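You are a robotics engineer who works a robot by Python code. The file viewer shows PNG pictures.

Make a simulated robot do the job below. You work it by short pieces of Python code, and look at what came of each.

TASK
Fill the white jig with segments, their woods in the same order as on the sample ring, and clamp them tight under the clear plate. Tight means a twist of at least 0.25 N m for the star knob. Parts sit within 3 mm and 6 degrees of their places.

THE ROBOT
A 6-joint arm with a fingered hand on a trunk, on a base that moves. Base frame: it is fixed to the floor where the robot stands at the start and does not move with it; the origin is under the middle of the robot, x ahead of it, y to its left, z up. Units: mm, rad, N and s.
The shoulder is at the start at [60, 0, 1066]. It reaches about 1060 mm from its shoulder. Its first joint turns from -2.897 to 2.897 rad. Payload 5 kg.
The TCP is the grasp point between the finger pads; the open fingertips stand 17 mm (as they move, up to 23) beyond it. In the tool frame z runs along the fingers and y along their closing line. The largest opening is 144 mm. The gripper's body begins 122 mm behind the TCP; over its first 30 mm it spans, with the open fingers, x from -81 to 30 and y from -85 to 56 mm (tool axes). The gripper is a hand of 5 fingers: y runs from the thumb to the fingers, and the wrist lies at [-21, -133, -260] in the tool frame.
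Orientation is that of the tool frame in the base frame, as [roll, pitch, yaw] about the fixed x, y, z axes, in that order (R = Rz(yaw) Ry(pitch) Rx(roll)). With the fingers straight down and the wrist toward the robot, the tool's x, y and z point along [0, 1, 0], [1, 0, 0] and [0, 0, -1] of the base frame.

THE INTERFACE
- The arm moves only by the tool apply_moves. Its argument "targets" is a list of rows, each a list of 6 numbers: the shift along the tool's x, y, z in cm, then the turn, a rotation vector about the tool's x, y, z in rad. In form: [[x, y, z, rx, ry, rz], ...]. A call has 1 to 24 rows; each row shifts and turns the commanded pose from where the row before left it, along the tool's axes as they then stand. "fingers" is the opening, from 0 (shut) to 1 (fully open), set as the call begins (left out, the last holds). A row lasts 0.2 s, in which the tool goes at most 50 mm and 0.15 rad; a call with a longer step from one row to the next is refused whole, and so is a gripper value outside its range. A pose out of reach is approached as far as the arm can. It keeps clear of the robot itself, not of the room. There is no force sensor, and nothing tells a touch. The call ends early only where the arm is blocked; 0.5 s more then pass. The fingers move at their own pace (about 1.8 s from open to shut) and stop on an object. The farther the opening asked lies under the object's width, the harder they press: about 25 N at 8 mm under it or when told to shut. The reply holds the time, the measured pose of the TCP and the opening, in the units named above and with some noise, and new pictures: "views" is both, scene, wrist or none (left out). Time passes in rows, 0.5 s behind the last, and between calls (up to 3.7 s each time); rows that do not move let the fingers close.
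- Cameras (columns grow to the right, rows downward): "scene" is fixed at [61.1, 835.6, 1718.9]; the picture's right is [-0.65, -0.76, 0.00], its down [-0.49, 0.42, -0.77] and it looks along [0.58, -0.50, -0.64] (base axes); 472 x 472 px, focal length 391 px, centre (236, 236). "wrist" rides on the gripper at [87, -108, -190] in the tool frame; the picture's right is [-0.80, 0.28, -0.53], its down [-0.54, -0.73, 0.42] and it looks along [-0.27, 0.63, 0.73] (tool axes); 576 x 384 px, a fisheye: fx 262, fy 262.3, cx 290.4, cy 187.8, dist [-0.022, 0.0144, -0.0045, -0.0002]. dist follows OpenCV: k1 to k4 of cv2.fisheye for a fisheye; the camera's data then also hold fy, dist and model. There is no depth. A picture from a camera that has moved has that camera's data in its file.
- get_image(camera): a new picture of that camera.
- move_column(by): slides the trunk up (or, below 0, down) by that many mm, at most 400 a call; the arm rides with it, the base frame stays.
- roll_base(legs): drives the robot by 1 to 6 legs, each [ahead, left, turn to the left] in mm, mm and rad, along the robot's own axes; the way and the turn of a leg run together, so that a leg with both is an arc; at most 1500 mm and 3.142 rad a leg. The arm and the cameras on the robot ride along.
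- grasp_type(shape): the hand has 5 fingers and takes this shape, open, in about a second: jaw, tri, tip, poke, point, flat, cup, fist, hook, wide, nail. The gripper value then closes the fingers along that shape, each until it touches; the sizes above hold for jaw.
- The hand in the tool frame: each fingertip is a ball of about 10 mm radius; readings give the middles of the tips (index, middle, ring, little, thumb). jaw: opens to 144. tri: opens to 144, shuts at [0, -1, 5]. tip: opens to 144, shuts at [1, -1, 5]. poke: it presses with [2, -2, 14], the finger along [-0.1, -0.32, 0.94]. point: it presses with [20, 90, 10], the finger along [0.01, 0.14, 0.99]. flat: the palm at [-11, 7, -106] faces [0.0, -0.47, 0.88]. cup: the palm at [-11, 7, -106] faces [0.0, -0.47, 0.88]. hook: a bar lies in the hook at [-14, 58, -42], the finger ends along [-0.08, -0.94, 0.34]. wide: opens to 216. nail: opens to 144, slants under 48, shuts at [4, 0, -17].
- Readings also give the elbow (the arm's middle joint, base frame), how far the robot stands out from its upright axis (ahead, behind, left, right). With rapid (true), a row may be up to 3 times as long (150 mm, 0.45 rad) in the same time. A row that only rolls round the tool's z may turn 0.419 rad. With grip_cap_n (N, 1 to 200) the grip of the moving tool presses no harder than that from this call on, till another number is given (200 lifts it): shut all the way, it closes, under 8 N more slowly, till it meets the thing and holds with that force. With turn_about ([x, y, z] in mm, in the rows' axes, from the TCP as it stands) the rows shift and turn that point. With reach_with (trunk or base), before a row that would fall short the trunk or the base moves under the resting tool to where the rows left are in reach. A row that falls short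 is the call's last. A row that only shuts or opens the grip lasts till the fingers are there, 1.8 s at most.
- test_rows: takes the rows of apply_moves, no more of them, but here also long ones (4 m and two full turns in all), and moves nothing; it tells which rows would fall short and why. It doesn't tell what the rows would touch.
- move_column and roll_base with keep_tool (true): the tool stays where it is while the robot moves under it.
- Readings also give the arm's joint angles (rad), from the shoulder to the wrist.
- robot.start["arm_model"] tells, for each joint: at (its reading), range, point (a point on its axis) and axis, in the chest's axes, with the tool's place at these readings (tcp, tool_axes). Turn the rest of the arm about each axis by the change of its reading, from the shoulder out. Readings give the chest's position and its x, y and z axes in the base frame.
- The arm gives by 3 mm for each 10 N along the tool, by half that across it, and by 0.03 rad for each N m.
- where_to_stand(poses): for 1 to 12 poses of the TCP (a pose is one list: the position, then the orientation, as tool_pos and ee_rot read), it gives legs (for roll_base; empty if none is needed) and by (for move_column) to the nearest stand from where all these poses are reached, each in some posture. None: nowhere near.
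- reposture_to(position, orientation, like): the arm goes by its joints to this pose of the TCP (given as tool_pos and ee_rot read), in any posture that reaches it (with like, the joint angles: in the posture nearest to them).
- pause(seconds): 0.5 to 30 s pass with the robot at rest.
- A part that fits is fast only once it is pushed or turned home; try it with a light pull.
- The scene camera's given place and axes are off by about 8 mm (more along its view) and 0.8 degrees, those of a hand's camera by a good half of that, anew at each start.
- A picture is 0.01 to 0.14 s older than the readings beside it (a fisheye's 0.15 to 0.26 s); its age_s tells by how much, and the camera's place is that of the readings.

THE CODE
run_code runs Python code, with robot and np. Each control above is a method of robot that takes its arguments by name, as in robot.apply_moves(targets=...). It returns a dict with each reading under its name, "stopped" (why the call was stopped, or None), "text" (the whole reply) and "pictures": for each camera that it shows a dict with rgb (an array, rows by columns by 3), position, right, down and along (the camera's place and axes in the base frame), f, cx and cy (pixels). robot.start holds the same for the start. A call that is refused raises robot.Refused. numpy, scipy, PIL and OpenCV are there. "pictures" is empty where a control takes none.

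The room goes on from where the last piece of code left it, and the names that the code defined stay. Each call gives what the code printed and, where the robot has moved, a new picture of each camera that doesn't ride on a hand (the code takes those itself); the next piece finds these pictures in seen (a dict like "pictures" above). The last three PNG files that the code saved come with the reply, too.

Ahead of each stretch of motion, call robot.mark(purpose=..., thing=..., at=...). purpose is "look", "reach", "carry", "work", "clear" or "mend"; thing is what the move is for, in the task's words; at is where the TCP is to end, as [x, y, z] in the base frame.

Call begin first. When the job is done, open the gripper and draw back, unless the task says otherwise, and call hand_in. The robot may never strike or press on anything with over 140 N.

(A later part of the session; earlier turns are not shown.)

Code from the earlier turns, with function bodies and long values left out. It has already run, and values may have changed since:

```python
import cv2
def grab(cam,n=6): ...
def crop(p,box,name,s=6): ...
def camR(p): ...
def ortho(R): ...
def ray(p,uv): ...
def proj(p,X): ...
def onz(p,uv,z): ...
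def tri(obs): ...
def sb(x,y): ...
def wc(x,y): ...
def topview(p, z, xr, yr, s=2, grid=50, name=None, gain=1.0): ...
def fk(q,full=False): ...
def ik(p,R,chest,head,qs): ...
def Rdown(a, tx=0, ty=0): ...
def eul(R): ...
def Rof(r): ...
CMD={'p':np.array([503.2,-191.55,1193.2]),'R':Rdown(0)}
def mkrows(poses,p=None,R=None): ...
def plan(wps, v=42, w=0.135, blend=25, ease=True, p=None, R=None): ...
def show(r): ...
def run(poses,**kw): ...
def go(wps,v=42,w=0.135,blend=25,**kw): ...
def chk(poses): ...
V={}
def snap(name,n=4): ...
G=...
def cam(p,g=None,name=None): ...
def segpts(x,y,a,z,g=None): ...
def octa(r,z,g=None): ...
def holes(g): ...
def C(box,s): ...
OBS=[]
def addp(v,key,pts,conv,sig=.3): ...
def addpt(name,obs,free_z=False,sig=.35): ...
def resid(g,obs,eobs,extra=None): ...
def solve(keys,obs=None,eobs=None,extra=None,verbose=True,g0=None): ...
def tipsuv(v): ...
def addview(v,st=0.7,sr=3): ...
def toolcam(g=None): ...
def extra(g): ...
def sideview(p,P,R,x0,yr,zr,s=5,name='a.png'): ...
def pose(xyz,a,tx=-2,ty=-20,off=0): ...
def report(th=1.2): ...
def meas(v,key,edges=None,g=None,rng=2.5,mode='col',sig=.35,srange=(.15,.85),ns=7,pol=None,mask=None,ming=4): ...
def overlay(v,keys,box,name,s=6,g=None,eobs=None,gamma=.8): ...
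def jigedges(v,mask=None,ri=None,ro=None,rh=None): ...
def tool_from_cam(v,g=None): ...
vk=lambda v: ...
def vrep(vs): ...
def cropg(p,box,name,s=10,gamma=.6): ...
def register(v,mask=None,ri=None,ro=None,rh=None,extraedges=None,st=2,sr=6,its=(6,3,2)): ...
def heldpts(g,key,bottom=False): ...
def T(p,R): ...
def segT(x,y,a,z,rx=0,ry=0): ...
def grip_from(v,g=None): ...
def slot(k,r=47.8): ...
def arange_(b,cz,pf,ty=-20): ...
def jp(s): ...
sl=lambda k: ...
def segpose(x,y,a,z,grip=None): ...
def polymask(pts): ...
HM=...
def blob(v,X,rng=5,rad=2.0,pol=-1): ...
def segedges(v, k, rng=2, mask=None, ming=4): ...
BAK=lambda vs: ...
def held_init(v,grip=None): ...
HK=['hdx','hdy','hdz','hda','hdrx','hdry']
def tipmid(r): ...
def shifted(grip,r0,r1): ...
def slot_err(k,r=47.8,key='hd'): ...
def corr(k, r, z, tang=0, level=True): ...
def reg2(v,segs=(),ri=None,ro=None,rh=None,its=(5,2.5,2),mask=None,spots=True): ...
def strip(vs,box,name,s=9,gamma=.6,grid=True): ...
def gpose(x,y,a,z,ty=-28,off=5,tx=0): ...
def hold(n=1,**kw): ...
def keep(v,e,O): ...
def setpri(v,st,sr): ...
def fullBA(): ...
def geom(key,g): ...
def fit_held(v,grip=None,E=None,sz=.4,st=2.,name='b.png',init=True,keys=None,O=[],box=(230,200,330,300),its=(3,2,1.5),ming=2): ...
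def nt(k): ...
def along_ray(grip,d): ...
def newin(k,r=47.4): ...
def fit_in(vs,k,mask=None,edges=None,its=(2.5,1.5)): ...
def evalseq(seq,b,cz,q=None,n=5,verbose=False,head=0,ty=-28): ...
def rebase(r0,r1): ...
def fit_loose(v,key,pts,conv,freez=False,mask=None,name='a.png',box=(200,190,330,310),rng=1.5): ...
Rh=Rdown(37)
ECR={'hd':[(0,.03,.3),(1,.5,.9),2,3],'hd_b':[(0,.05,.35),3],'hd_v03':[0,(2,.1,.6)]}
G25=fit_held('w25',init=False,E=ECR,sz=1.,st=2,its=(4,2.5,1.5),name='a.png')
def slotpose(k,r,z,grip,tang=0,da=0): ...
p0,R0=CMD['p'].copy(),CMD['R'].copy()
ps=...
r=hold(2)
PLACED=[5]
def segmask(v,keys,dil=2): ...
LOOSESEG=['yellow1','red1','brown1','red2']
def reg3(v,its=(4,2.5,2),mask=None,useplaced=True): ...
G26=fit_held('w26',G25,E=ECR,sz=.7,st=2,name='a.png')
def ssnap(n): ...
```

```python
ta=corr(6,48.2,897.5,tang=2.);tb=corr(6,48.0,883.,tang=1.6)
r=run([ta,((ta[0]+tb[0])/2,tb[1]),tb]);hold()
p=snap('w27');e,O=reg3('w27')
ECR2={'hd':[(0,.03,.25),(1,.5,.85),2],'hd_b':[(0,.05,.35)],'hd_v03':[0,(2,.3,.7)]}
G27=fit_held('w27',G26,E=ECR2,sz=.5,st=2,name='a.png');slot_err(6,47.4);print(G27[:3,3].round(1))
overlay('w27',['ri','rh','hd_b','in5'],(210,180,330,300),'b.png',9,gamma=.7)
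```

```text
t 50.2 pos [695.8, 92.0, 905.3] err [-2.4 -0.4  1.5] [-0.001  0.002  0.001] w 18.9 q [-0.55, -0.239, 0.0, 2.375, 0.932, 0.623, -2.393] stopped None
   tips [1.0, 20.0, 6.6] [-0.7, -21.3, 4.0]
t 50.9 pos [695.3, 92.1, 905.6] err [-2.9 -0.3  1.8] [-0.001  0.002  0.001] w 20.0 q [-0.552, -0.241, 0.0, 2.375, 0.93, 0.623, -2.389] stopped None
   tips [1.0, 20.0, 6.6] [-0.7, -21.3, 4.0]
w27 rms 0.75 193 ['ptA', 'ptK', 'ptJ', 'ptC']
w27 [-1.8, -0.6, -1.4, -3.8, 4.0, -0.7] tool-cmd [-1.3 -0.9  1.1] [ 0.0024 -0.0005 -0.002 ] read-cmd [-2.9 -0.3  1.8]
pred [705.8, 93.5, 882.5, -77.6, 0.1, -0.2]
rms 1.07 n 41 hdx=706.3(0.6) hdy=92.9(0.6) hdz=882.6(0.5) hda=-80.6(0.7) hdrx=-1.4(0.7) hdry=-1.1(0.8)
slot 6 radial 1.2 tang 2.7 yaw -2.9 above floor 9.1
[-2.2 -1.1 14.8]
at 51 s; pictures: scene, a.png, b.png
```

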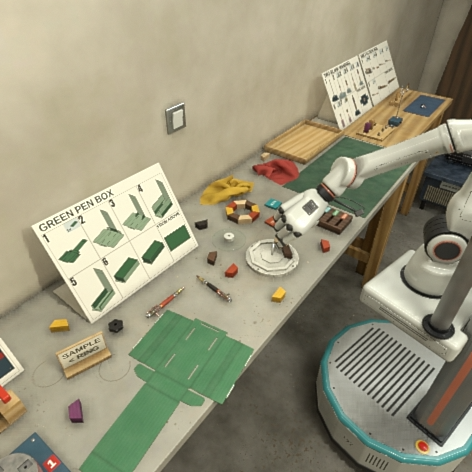

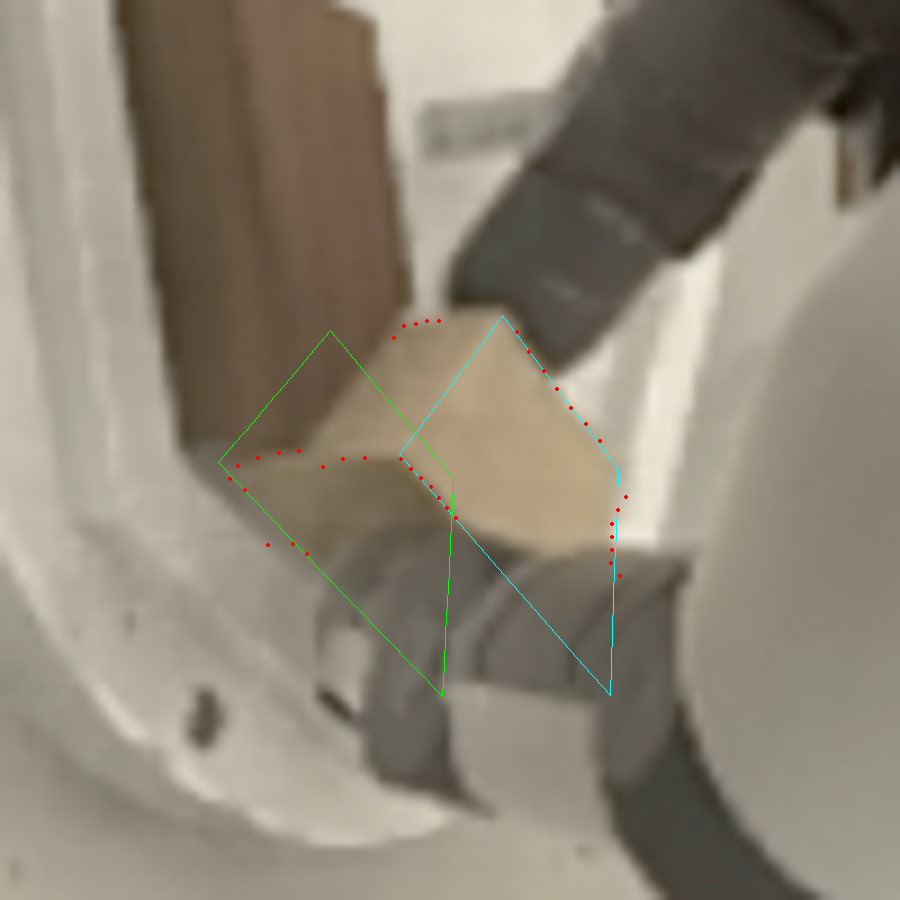

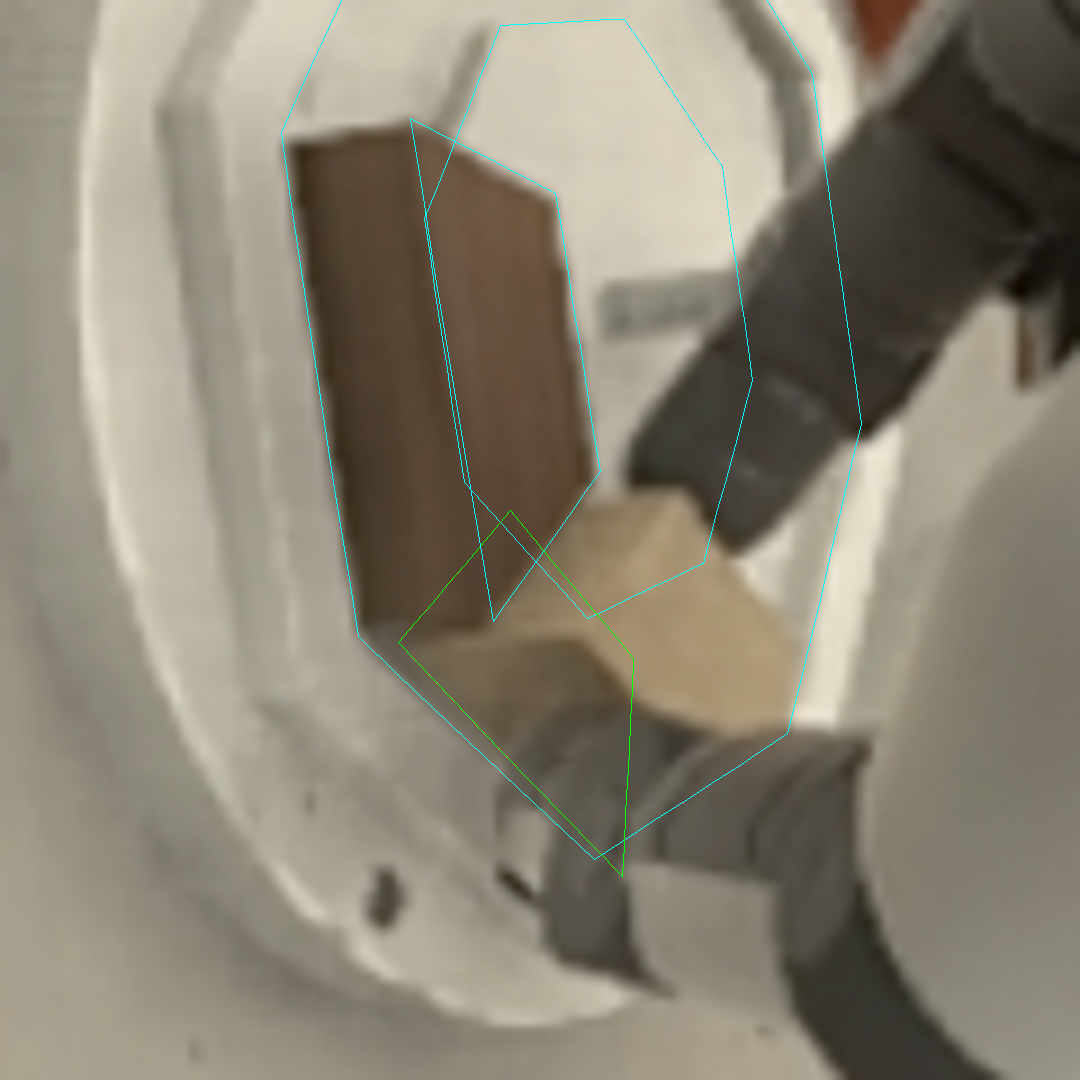

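```python
def chroma(v):
    n=v+'c'; p=dict(V[v]); im=V[v]['rgb'].astype(float); ch=(im[...,0]-im[...,2])/(im.sum(2)+20)*600
    p['rgb']=np.repeat(np.clip(ch+20,0,255)[...,None],3,2); V[n]=p
    for i in range(6): G['%s_%d'%(n,i)]=G['%s_%d'%(v,i)]
    return n
def fit_held2(v,grip,El,Ec,sz=.5,st=1.,sa=3,sxy=3,name='a.png',init=True,box=(230,200,330,300),its=(2,1.5),keys=None):
    if init: held_init(v,grip)
    g0={k:G[k] for k in HK}; sg=dict(hdx=sxy,hdy=sxy,hdz=sz,hda=sa,hdrx=st,hdry=st); vc=chroma(v)
    ex=lambda g:np.array([(g[k]-g0[k])/sg[k] for k in HK])
    for n,rng in enumerate(its):
        e=sum([meas(v,k,ed,ming=2,rng=rng) for k,ed in El.items()],[])+sum([meas(vc,k,ed,ming=3,rng=rng,sig=.45) for k,ed in Ec.items()],[])
        solve(keys or HK,[],e,extra=ex,verbose=n==len(its)-1)
    overlay(v,['hd','hd_b'],box,name,9,eobs=[(v,)+x[1:] for x in e],gamma=.6)
    return grip_from(v)
G26=fit_held2('w26',G26,{'hd':[(0,.03,.2),(2,.4,.85)],'hd_v03':[0]},{'hd':[(1,.5,.85),2],'hd_b':[(0,.05,.35),3],'hd_v03':[(2,.1,.6)]},st=2,name='c.png');slot_err(6,47.4)
G27=fit_held2('w27',G26,{'hd':[(0,.03,.2),(2,.4,.85),3],'hd_v03':[(0,.05,.45)]},{'hd':[(1,.5,.85),2],'hd_b':[(0,.1,.35)],'hd_v03':[(2,.5,.75)]});slot_err(6,47.4)
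crop({'rgb':V['w27c']['rgb'].astype(np.uint8)},(230,200,330,300),'b.png',9)
```

```text
pred [703.3, 90.8, 900.7, -77.7, 1.8, 2.5]
rms 0.57 n 62 hdx=703.7(0.6) hdy=91.0(0.6) hdz=900.5(0.5) hda=-77.9(0.6) hdrx=1.9(0.7) hdry=3.5(0.9)
slot 6 radial 2.5 tang -0.2 yaw -0.2 above floor 26.9
pred [706.2, 93.6, 882.4, -77.9, 0.2, 0.9]
rms 0.73 n 62 hdx=706.3(0.7) hdy=93.6(0.7) hdz=881.9(0.5) hda=-79.3(0.7) hdrx=-1.7(0.7) hdry=-0.5(0.6)
slot 6 radial 0.6 tang 2.9 yaw -1.6 above floor 8.3
at 51 s; pictures: c.png, a.png, b.png
```

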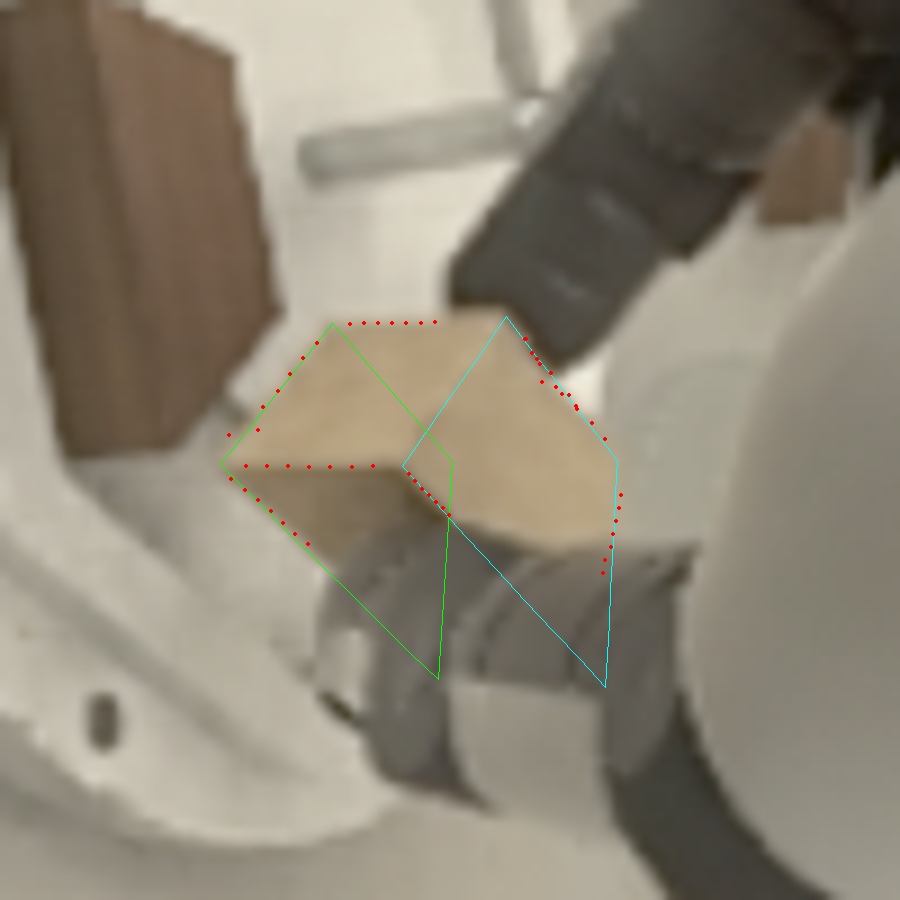

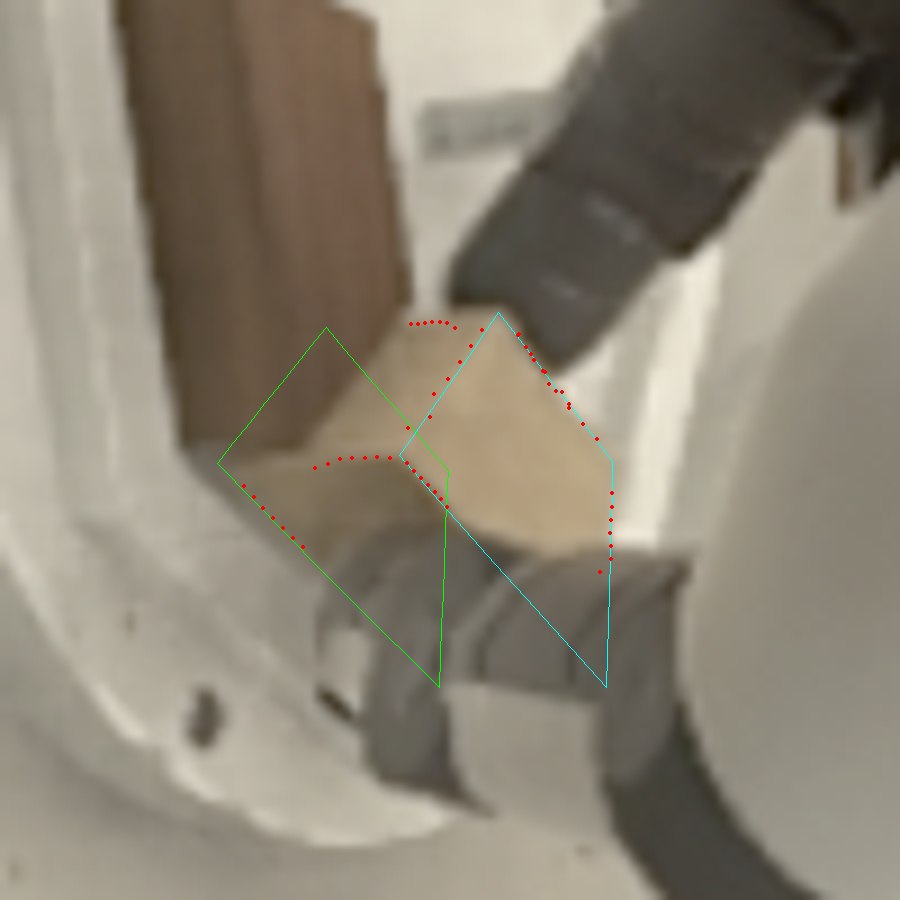

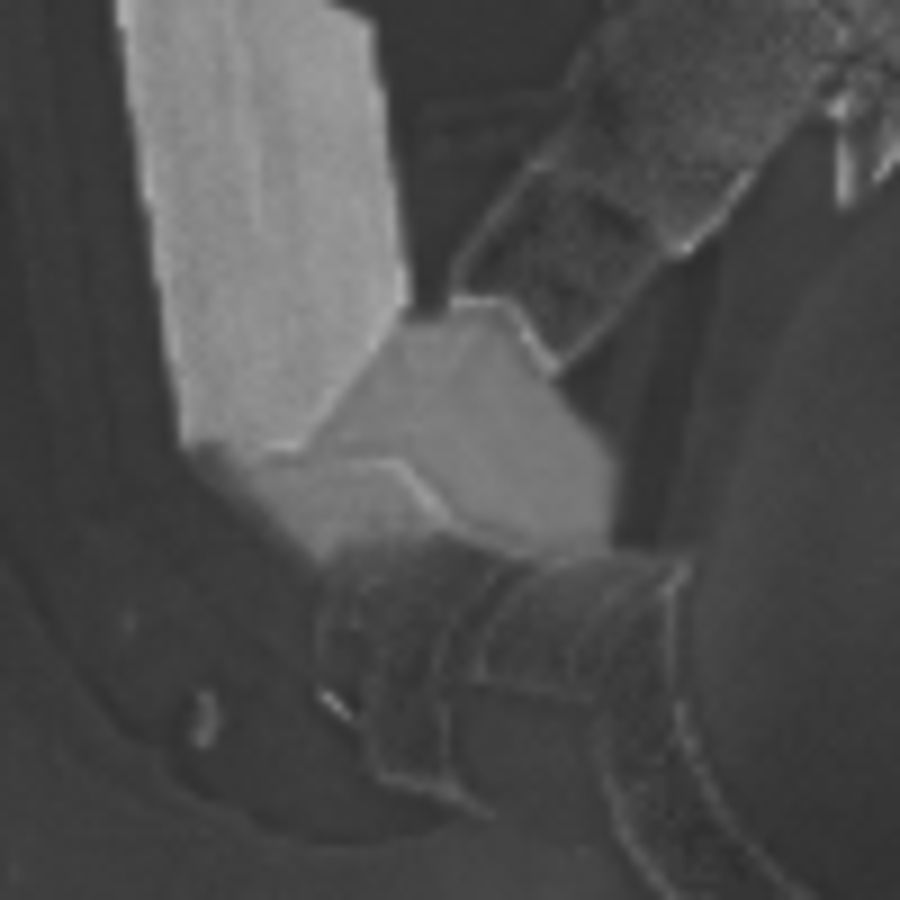

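```python
G['hda']+=.5;G['hdx']-=.3;G['hdz']+=.3
def insert(k,tang=.4,level=False,zend=.6,r0=46.6,r1=47.6):
    zf=G['zf']
    return [corr(k,r0,G['hdz']-.5,tang,level),corr(k,r0,zf+5.2,tang,level),corr(k,r1,zf+3.6,tang*.5,level),corr(k,r1,zf+zend,tang*.5,level)]
r=run(insert(6));hold()
p=snap('w28');e,O=reg3('w28')
G28=fit_held2('w28',G27,{'hd':[(0,.03,.2),(2,.4,.85),3]},{'hd':[(1,.5,.85),2]},st=1.5);slot_err(6,47.4)
overlay('w28',['ri','rh','in5'],(210,180,330,300),'b.png',9,gamma=.7)
```

```text
t 52.2 pos [695.4, 90.7, 899.2] err [-0.4 -1.4  3.4] [-0.002  0.002 -0.001] w 18.9 q [-0.543, -0.23, 0.0, 2.389, 0.963, 0.634, -2.45] stopped None
   tips [1.0, 20.0, 6.6] [-0.7, -21.3, 4.0]
t 52.9 pos [695.4, 90.7, 899.3] err [-0.4 -1.4  3.5] [-0.004 -0.    -0.   ] w 19.4 q [-0.543, -0.23, 0.0, 2.389, 0.962, 0.634, -2.449] stopped None
   tips [1.0, 20.0, 6.6] [-0.7, -21.3, 4.0]
w28 rms 0.64 172 ['ptA', 'ptK', 'ptJ', 'ptC']
w28 [-2.0, 0.3, -1.2, -0.5, 3.6, 1.5] tool-cmd [-1.4 -1.8  0.6] [ 0.0021  0.0016 -0.0028] read-cmd [-0.4 -1.4  3.5]
pred [703.7, 92.4, 873.4, -78.2, -1.7, -0.4]
rms 0.41 n 41 hdx=703.3(0.7) hdy=92.7(0.7) hdz=873.5(0.5) hda=-77.3(1.1) hdrx=-0.3(0.9) hdry=-0.3(0.6)
slot 6 radial 0.7 tang -0.2 yaw 0.3 above floor -0.1
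at 53 s; pictures: scene, a.png, b.png
```

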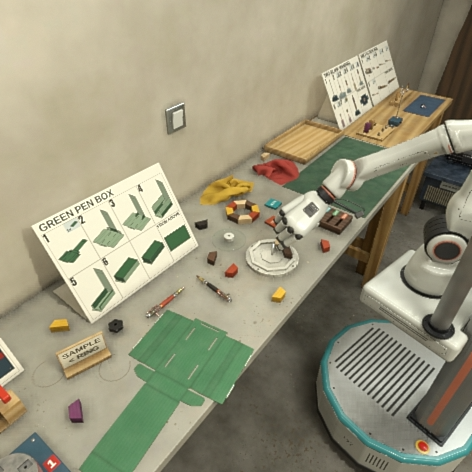

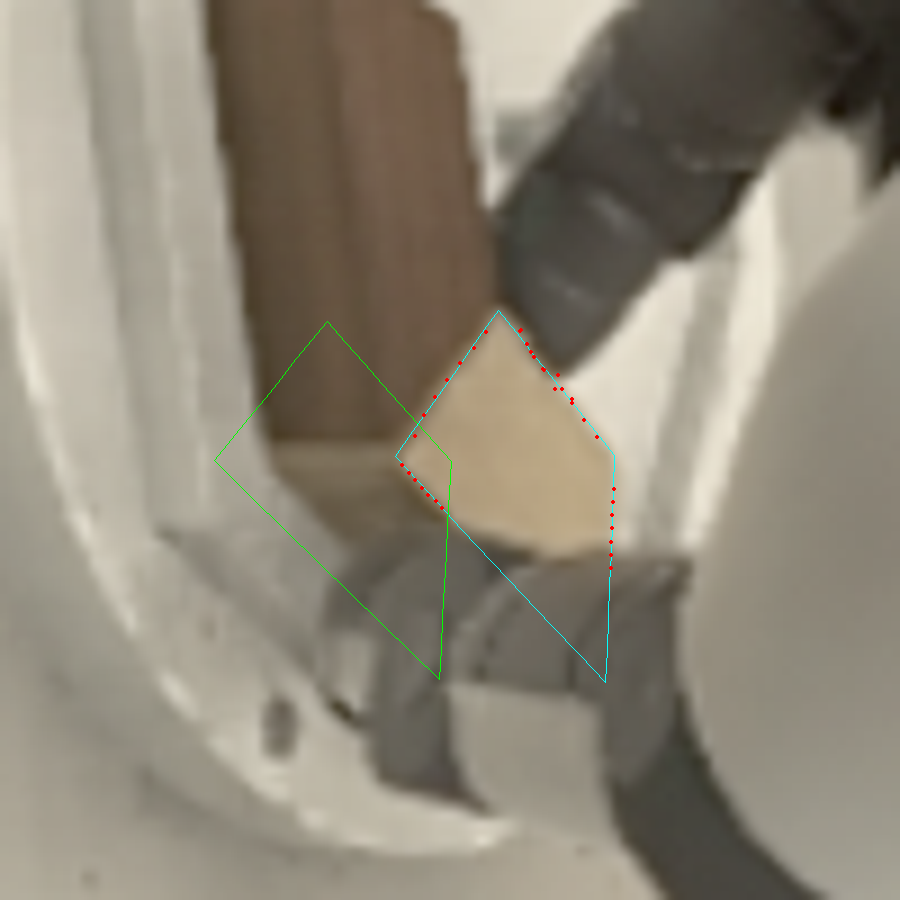

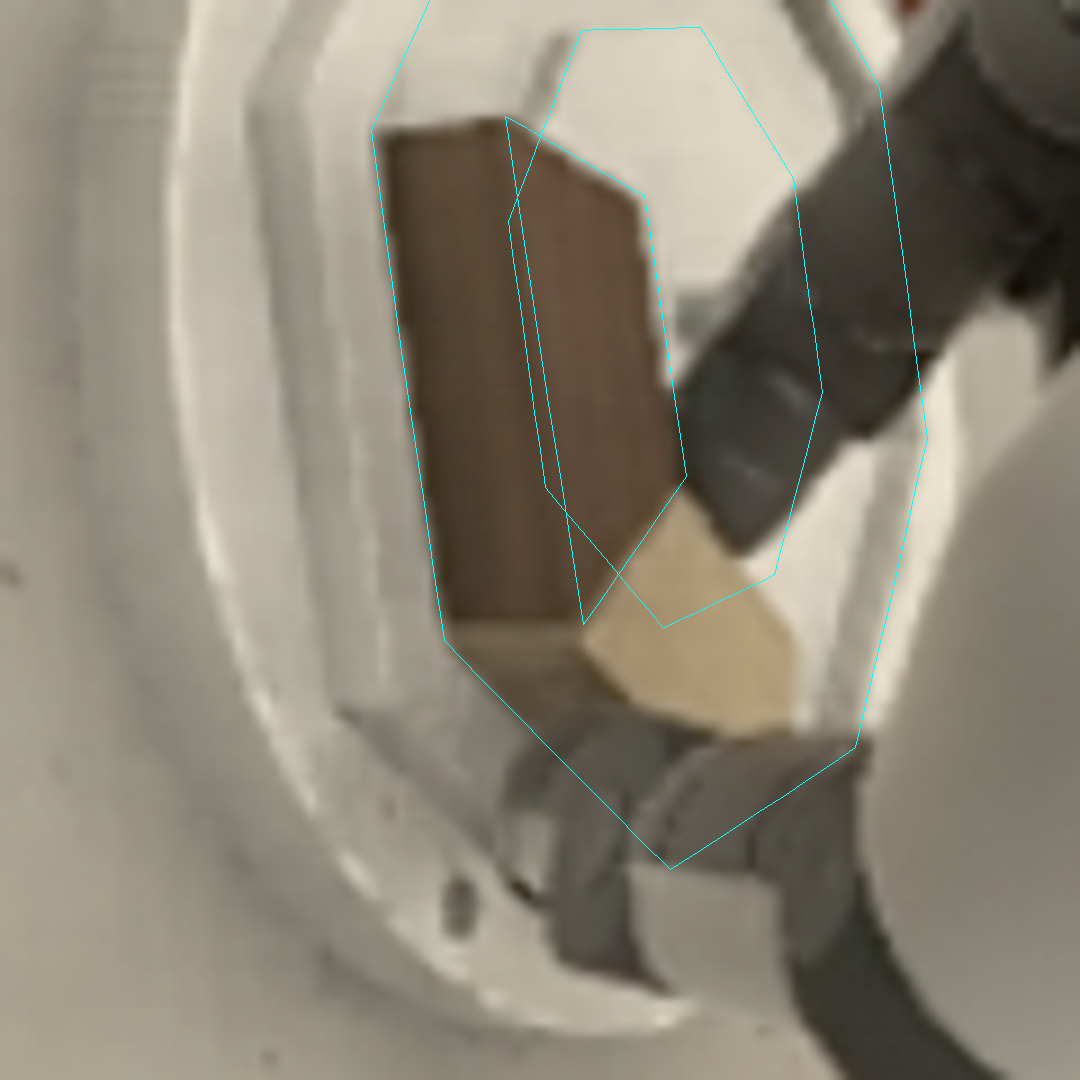

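```python
def release(w=0.22):
    r=hold(1,fingers=w); return r
def rise(ds=(5,14,30)):
    p0,R0=CMD['p'].copy(),CMD['R'].copy(); return [(p0+[0,0,d],R0) for d in ds]
robot.mark(purpose='clear',thing='cream segment',at=[696,92,930])
r=release()
run(rise())
PLACED=[5,6];newin(6,48)
BIAS=np.array([-1.,0.,0.3])
robot.mark(purpose='reach',thing='red segment',at=[720,291,881])
x,y,a=G['red1x'],G['red1y'],G['red1a']
ps=plan([gpose(700,100,98,955,off=0),gpose(715,230,35,955,off=0),gpose(x,y,a,912,ty=-30,off=8)],blend=25);chk(ps)
r=run(ps,fingers=0.30);hold(2)
p=snap('w29');addview('w29')
overlay('w29',['ri','rh','in5','in6','red1','red1_b','brown1'],(0,0,576,384),'a.png',2)
ssnap('s29');overlay('s29',['in5','in6','ri'],(245,220,310,280),'b.png',16)
```

```text
t 54.4 pos [695.4, 90.6, 899.0] err [-0.4 -1.5  3.2] [-0.001  0.003 -0.   ] w 29.9 q [-0.543, -0.23, 0.0, 2.389, 0.963, 0.634, -2.45] stopped None
   tips [-0.2, 27.3, 5.9] [-0.9, -27.1, 4.8]
t 55.4 pos [694.1, 90.4, 927.5] err [-1.7 -1.7  1.7] [-0.001  0.003 -0.   ] w 29.7 q [-0.543, -0.276, 0.0, 2.347, 0.833, 0.682, -2.323] stopped None
   tips [-0.2, 27.3, 5.9] [-0.9, -27.1, 4.8]
rows 13 max dq 0.52 max err 0.0 min|q5| 0.44 end q [-1.22  0.61  0.    1.25 -1.3   1.58  0.52]
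t 59.1 pos [719.0, 289.5, 917.7] err [-3.2 -1.8  1.6] [0.003 0.004 0.004] w 38.7 q [-1.216, 0.595, 0.0, 1.274, -1.297, 1.566, 0.52] stopped None
   tips [0.7, 30.6, 6.7] [0.4, -32.3, 4.8]
t 59.6 pos [718.9, 288.7, 917.3] err [-3.3 -2.6  1.2] [0.005 0.003 0.003] w 38.7 q [-1.216, 0.593, 0.0, 1.279, -1.297, 1.566, 0.524] stopped None
   tips [0.7, 30.6, 6.7] [0.4, -32.3, 4.8]
at 60 s; pictures: scene, a.png, b.png
```

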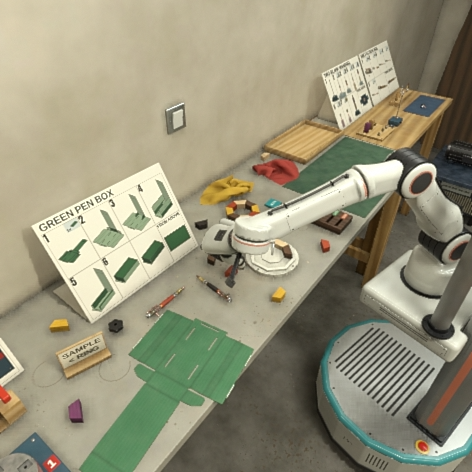

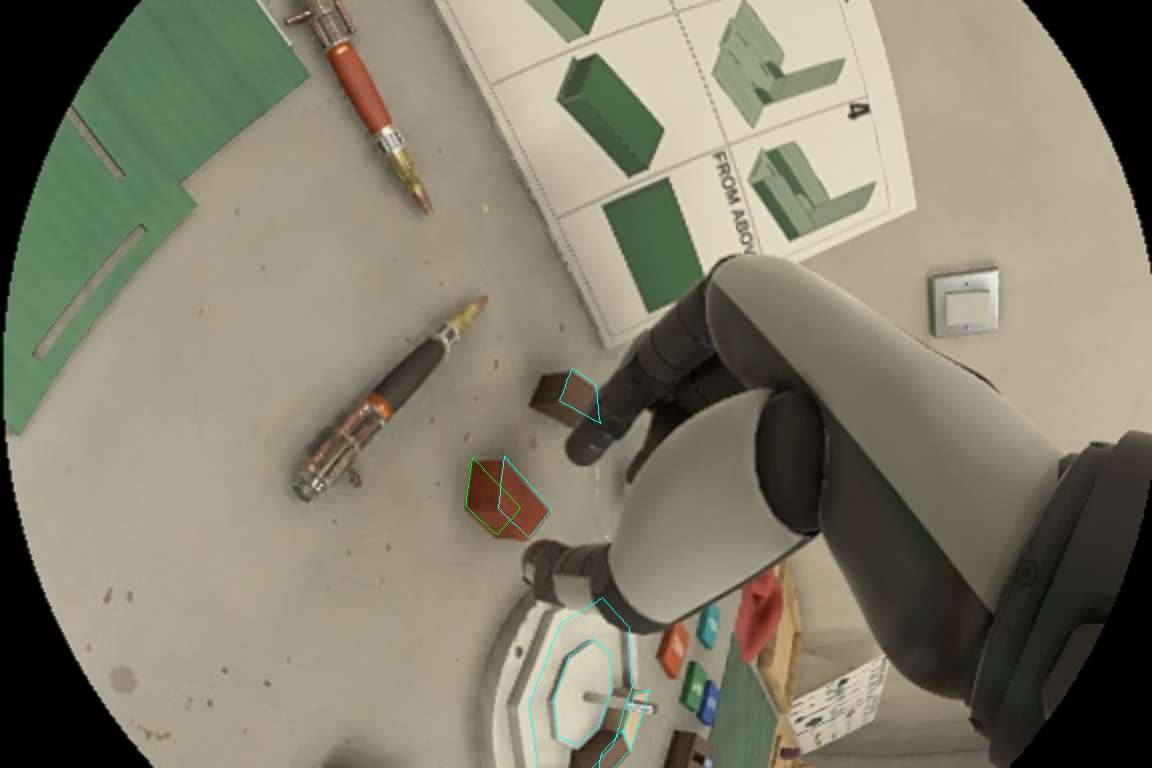

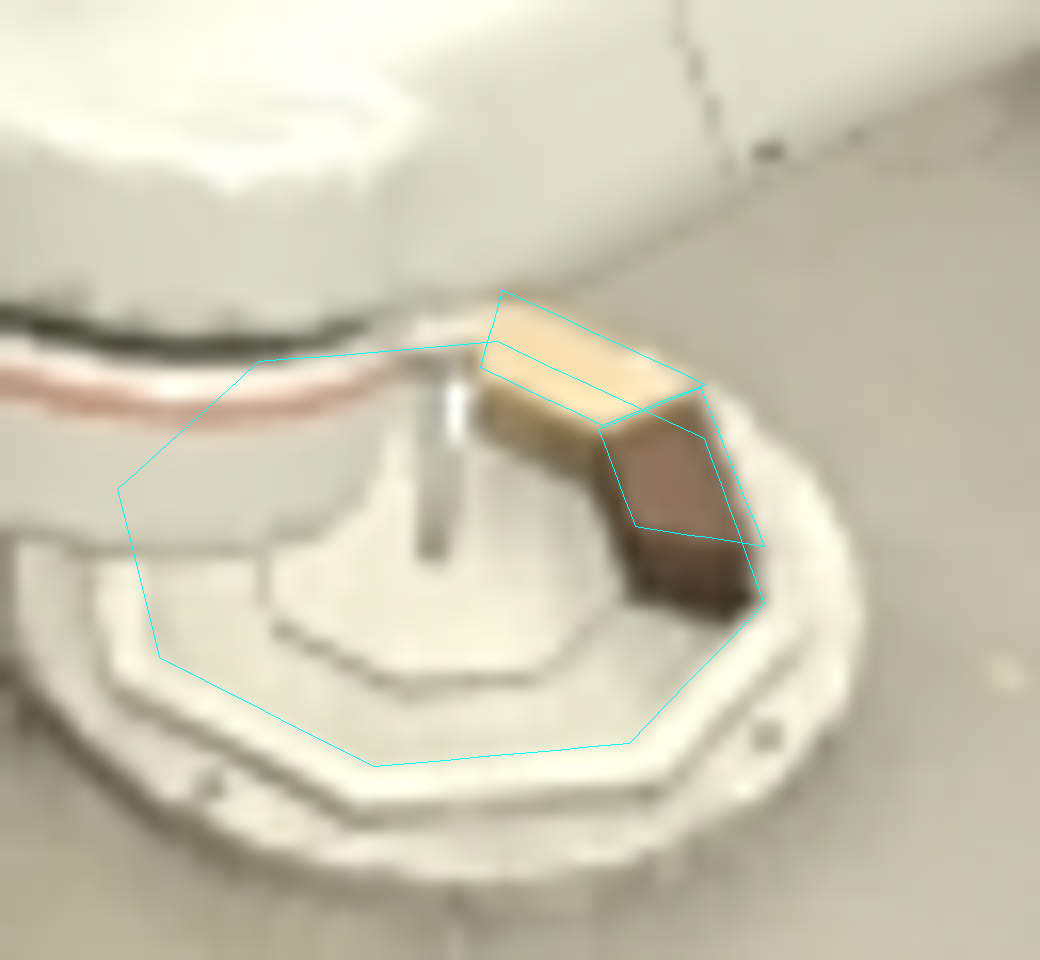

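```python
c=C((120,60),4)
HO=polymask([c(*q) for q in [(925,300),(990,250),(1100,265),(1900,600),(1900,1300),(1280,1300),(1120,860),(830,1045),(700,1015),(560,975),(550,860),(600,820),(720,820),(745,740),(640,710),(635,640),(760,470)]])
e,O=reg3('w29',mask=HO)
P,R=tool_from_cam('w29');BIAS=P-CMD['p'];print(BIAS)
overlay('w29',['ri','rh','red1','red1_b','brown1'],(200,160,360,384),'a.png',5,eobs=e)
ps=plan([gpose(G['red1x'],G['red1y'],G['red1a'],G['zt']+16.8,ty=-30,off=8)],v=15)
r=run(ps);hold()
p=snap('w30');e,O=reg3('w30',mask=HO)
def pinch_rel(v,key):
    P,R=tool_from_cam(v); r=V[v]['r']; a=np.radians(G[key+'a']); n=np.array([np.cos(a),np.sin(a),0]);t=np.array([-n[1],n[0],0]);c0=np.array([G[key+'x'],G[key+'y'],G['zt']])
    for i,nm in((0,'index'),(4,'thumb')):
        d=P+R@np.array(r['fingertips'][i])-c0; print(nm,'n %.1f t %.1f z %.1f'%(d@n,d@t,d[2]),end=' | ')
    print()
pinch_rel('w30','red1')
overlay('w30',['ri','rh','red1','red1_b','brown1'],(200,160,360,384),'b.png',5,eobs=e)
```

```text
w29 rms 0.71 157 ['ptC', 'ptB']
w29 [0.5, -0.9, 1.7, 0.9, 1.3, 1.4] tool-cmd [-0.4 -1.3 -0.4] [0.0043 0.0022 0.0043] read-cmd [-3.3 -2.6  1.2]
[-0.43981148 -1.25438924 -0.39493372]
t 60.8 pos [719.9, 289.4, 883.5] err [-1.8 -3.1  2.8] [0.002 0.004 0.005] w 38.7 q [-1.216, 0.627, 0.0, 1.312, -1.29, 1.51, 0.597] stopped None
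   tips [0.7, 30.6, 6.7] [0.4, -32.3, 4.8]
t 61.2 pos [720.4, 289.1, 883.7] err [-1.3 -3.4  3. ] [0.002 0.002 0.005] w 38.7 q [-1.216, 0.625, 0.0, 1.314, -1.288, 1.506, 0.599] stopped None
   tips [0.7, 30.6, 6.7] [0.4, -32.3, 4.8]
w30 rms 0.51 109 []
w30 [-1.2, 0.4, 1.0, 0.1, 2.7, -0.8] tool-cmd [ 0.  -1.3  0.4] [0.0027 0.0014 0.0041] read-cmd [-1.3 -3.4  3. ]
index n 31.7 t 7.6 z 15.9 | thumb n -31.2 t 8.0 z 17.7 |
at 61 s; pictures: scene, a.png, b.png
```

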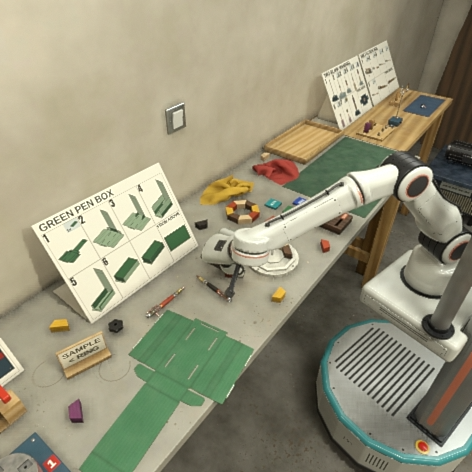

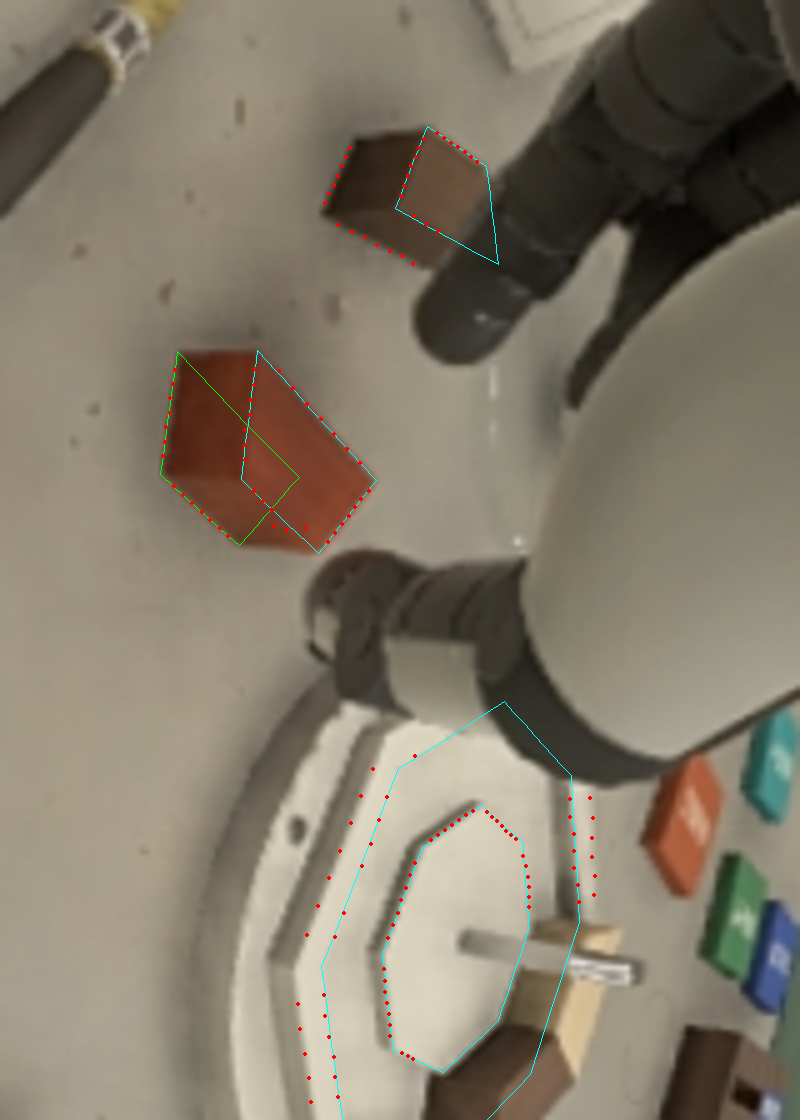

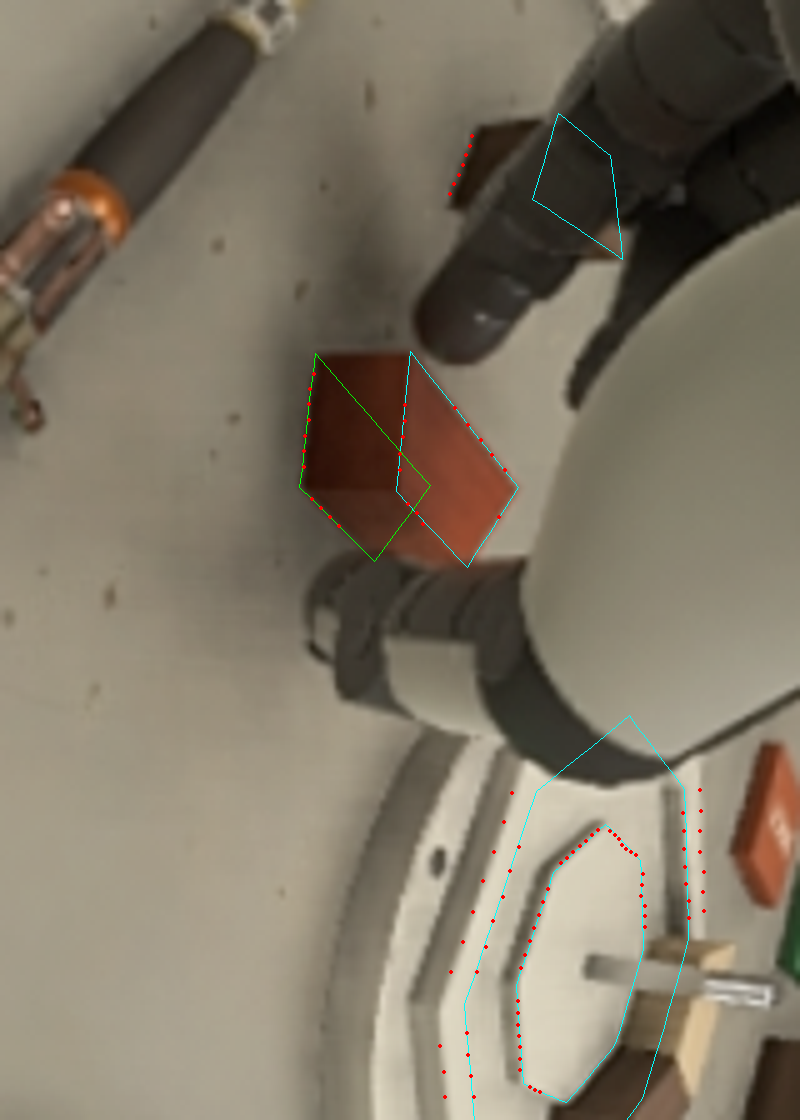

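```python
r=hold(1,fingers=0.125);r=hold()
p=snap('w31');LOOSESEG.remove('red1');e,O=reg3('w31')
G.update(hdx=G['red1x'],hdy=G['red1y'],hda=G['red1a'],hdz=G['zt'],hdrx=0.,hdry=0.)
ETL={'hd':[(0,.1,.9),(3,.5,.9)],'hd_b':[1,(2,.05,.25)],'hd_v12':[(0,.15,.9)]}
G31=fit_held2('w31',None,ETL,{'hd':[(0,.1,.4),(3,.5,.9)],'hd_b':[1]},init=False,st=1,its=(3,2,1.5),name='a.png');print(G31.round(2),tipmid(r))
robot.mark(purpose='carry',thing='red segment',at=[float(v) for v in slotpose(7,47.4,G['zf'],G31)[0].round()])
BIAS=np.array([-.7,-1.,.5])
p0,R0=CMD['p'].copy(),CMD['R'].copy()
ps=rise((7,22))
ps+=plan([(p0+[8,-15,50],R0),slotpose(7,54,922,G31,tang=30,da=6),slotpose(7,48.5,899,G31,tang=2.5)],p=ps[-1][0],R=R0,blend=20,v=36)
chk(ps)
r=run(ps);r=hold(2)
p=snap('w32');e,O=reg3('w32')
G32=fit_held2('w32',G31,ETL,{'hd':[(0,.1,.4),(3,.5,.9)],'hd_b':[1]},st=2,its=(3,2,1.5),name='b.png');slot_err(7,47.4)
overlay('w32',['ri','ro','rh','hole','stud','in5','in6'],(150,120,410,384),'c.png',4,eobs=e)
```

```text
t 62.5 pos [720.3, 289.0, 883.8] err [-1.4 -3.5  3.1] [0.002 0.002 0.005] w 22.0 q [-1.216, 0.625, 0.0, 1.314, -1.288, 1.508, 0.599] stopped None
   tips [1.6, 18.0, 5.2] [0.0, -21.6, 3.0]
t 63.2 pos [720.4, 289.0, 883.7] err [-1.3 -3.5  3. ] [0.002 0.004 0.005] w 20.8 q [-1.216, 0.625, 0.0, 1.314, -1.288, 1.506, 0.599] stopped None
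   tips [1.6, 18.0, 5.2] [-0.3, -22.3, 3.3]
w31 rms 0.66 95 []
w31 [-0.6, 0.1, 1.0, 0.3, 2.1, 0.9] tool-cmd [ 0.5 -1.2  0.8] [0.0043 0.0013 0.0033] read-cmd [-1.3 -3.5  3. ]
rms 0.45 n 59 hdx=724.7(0.5) hdy=281.9(0.4) hdz=859.0(0.4) hda=16.7(0.6) hdrx=0.3(0.6) hdry=1.1(1.0)
[[ 1.000e-02  8.600e-01 -5.000e-01 -2.490e+00]
 [ 1.000e+00  0.000e+00  2.000e-02 -3.300e-01]
 [ 2.000e-02 -5.000e-01 -8.600e-01  1.516e+01]
 [ 0.000e+00  0.000e+00  0.000e+00  1.000e+00]] [ 0.65 -2.15  4.25]
rows 11 max dq 0.11 max err 0.0 min|q5| 1.53 end q [-1.    0.6   0.    1.27 -1.44  2.18  0.67]
t 65.8 pos [739.1, 124.2, 922.7] err [-2.4 -0.7  1.8] [0.006 0.004 0.001] w 21.0 q [-0.995, 0.586, 0.0, 1.281, -1.433, 2.175, 0.665] stopped None
   tips [1.6, 18.0, 5.2] [-0.3, -22.3, 3.3]
t 66.3 pos [739.2, 124.4, 922.7] err [-2.3 -0.5  1.8] [0.    0.008 0.003] w 21.0 q [-0.995, 0.59, 0.0, 1.278, -1.44, 2.182, 0.656] stopped None
   tips [1.6, 18.0, 5.2] [-0.3, -22.3, 3.3]
w32 rms 0.79 189 ['ptB']
w32 [-1.8, 0.2, 1.0, 1.3, -0.5, -0.6] tool-cmd [-0.4  0.3  0.6] [-0.      0.0034  0.0034] read-cmd [-2.3 -0.5  1.8]
pred [735.7, 117.0, 899.2, -32.5, -0.0, 0.2]
rms 0.39 n 58 hdx=735.8(0.1) hdy=117.4(0.7) hdz=899.2(0.4) hda=-33.1(0.7) hdrx=0.2(0.8) hdry=-0.2(1.2)
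slot 7 radial 0.5 tang 4.1 yaw -0.4 above floor 25.6
at 66 s; pictures: scene, a.png, b.png, c.png
```

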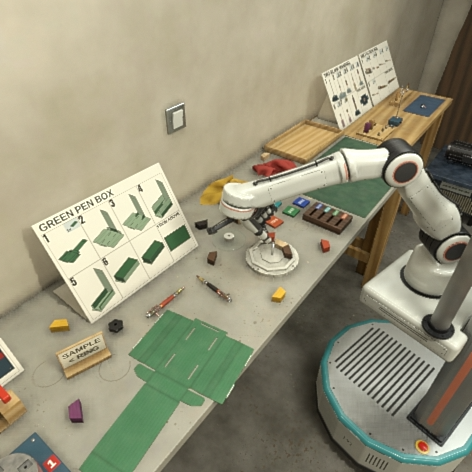

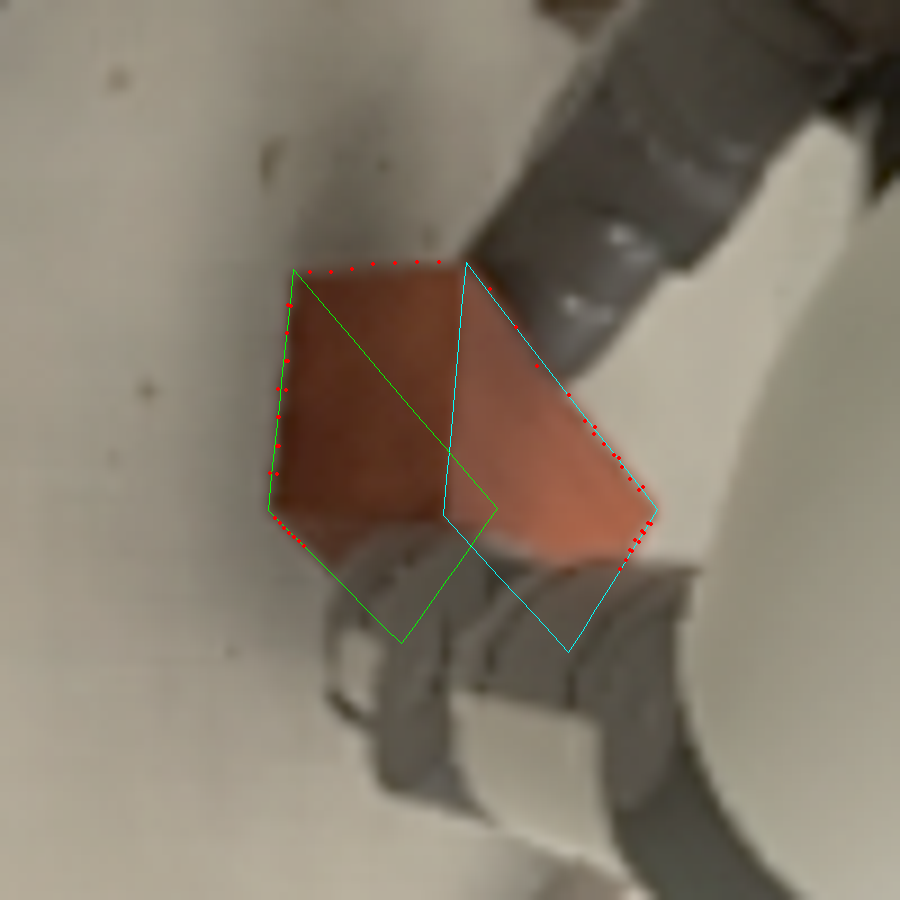

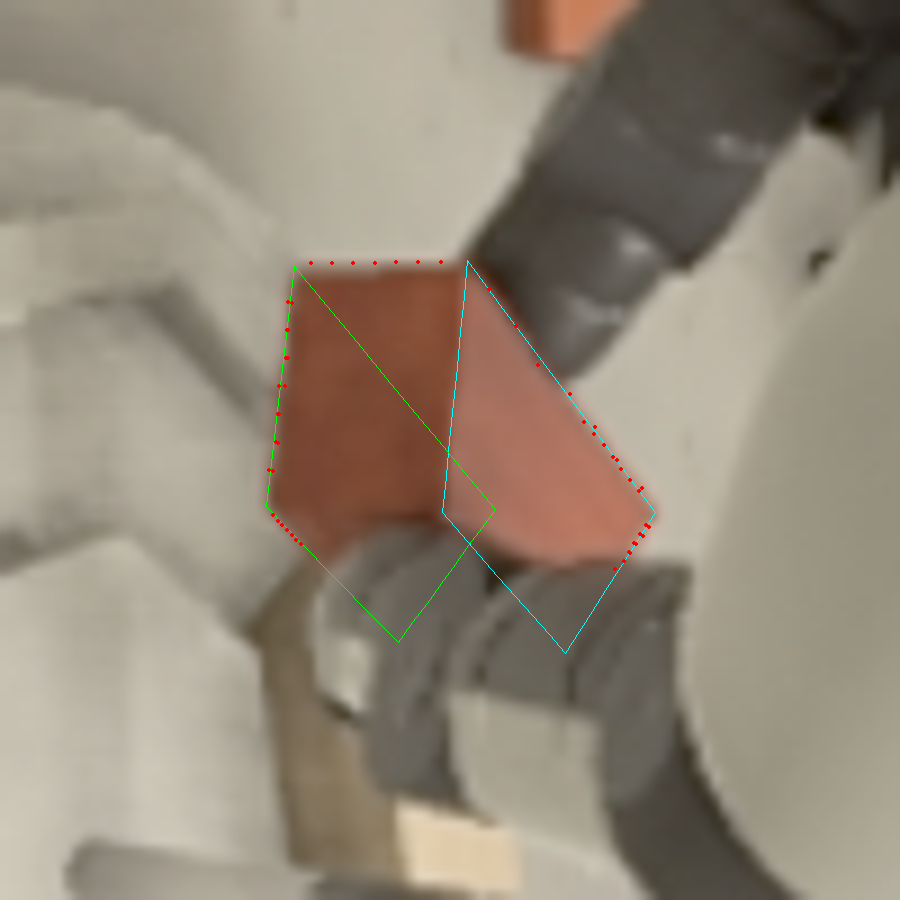

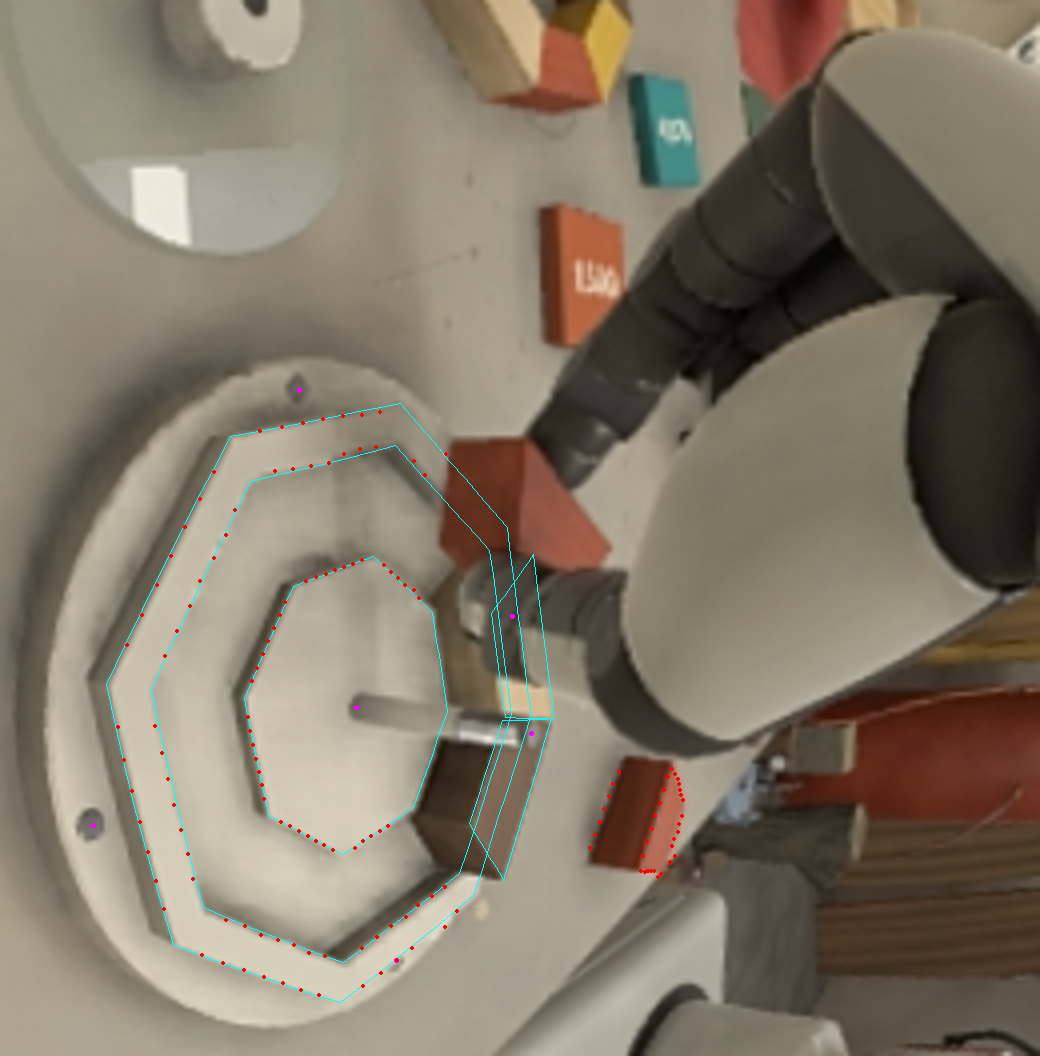

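```python
ETL={'hd':[(0,.1,.9),1,(3,.5,.9)],'hd_b':[1,(2,.05,.25)],'hd_v12':[(0,.15,.9)]};ETC={'hd':[(0,.1,.4),(3,.5,.9)],'hd_b':[1]}
ta=corr(7,47.9,896,tang=2.5,level=False);tb=corr(7,47.5,883.,tang=1.5,level=False)
r=run([ta,((ta[0]+tb[0])/2,tb[1]),tb]);hold()
p=snap('w33');e,O=reg3('w33')
G33=fit_held2('w33',G32,ETL,ETC,st=1.5,name='b.png');slot_err(7,47.4);print(G33[:3,3].round(1))
overlay('w33',['ri','rh','in5','in6'],(200,180,340,340),'c.png',7)
```

```text
t 67.3 pos [738.1, 121.7, 905.4] err [-1.5 -1.3  0.7] [-0.001  0.006 -0.005] w 21.0 q [-0.995, 0.593, 0.0, 1.314, -1.407, 2.133, 0.709] stopped None
   tips [1.6, 18.0, 5.2] [-0.3, -22.3, 3.3]
t 67.6 pos [738.1, 121.7, 905.7] err [-1.5 -1.3  1. ] [ 0.001  0.005 -0.006] w 21.0 q [-0.995, 0.593, 0.0, 1.314, -1.407, 2.131, 0.71] stopped None
   tips [1.6, 18.0, 5.2] [-0.3, -22.3, 3.3]
w33 rms 0.88 178 ['ptB']
w33 [-0.9, 0.6, 1.4, 5.5, 5.2, 1.4] tool-cmd [ 0.1 -0.5  0.7] [-0.0034 -0.0005 -0.002 ] read-cmd [-1.5 -1.3  1. ]
pred [734.6, 114.7, 883.1, -33.0, -0.0, -0.4]
rms 0.39 n 65 hdx=734.6(0.1) hdy=114.8(0.7) hdz=883.1(0.4) hda=-33.1(0.6) hdrx=-0.0(0.5) hdry=-0.1(1.0)
slot 7 radial 0.9 tang 1.3 yaw -0.4 above floor 9.6
[-2.1 -0.5 14.8]
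at 68 s; pictures: scene, b.png, c.png
```

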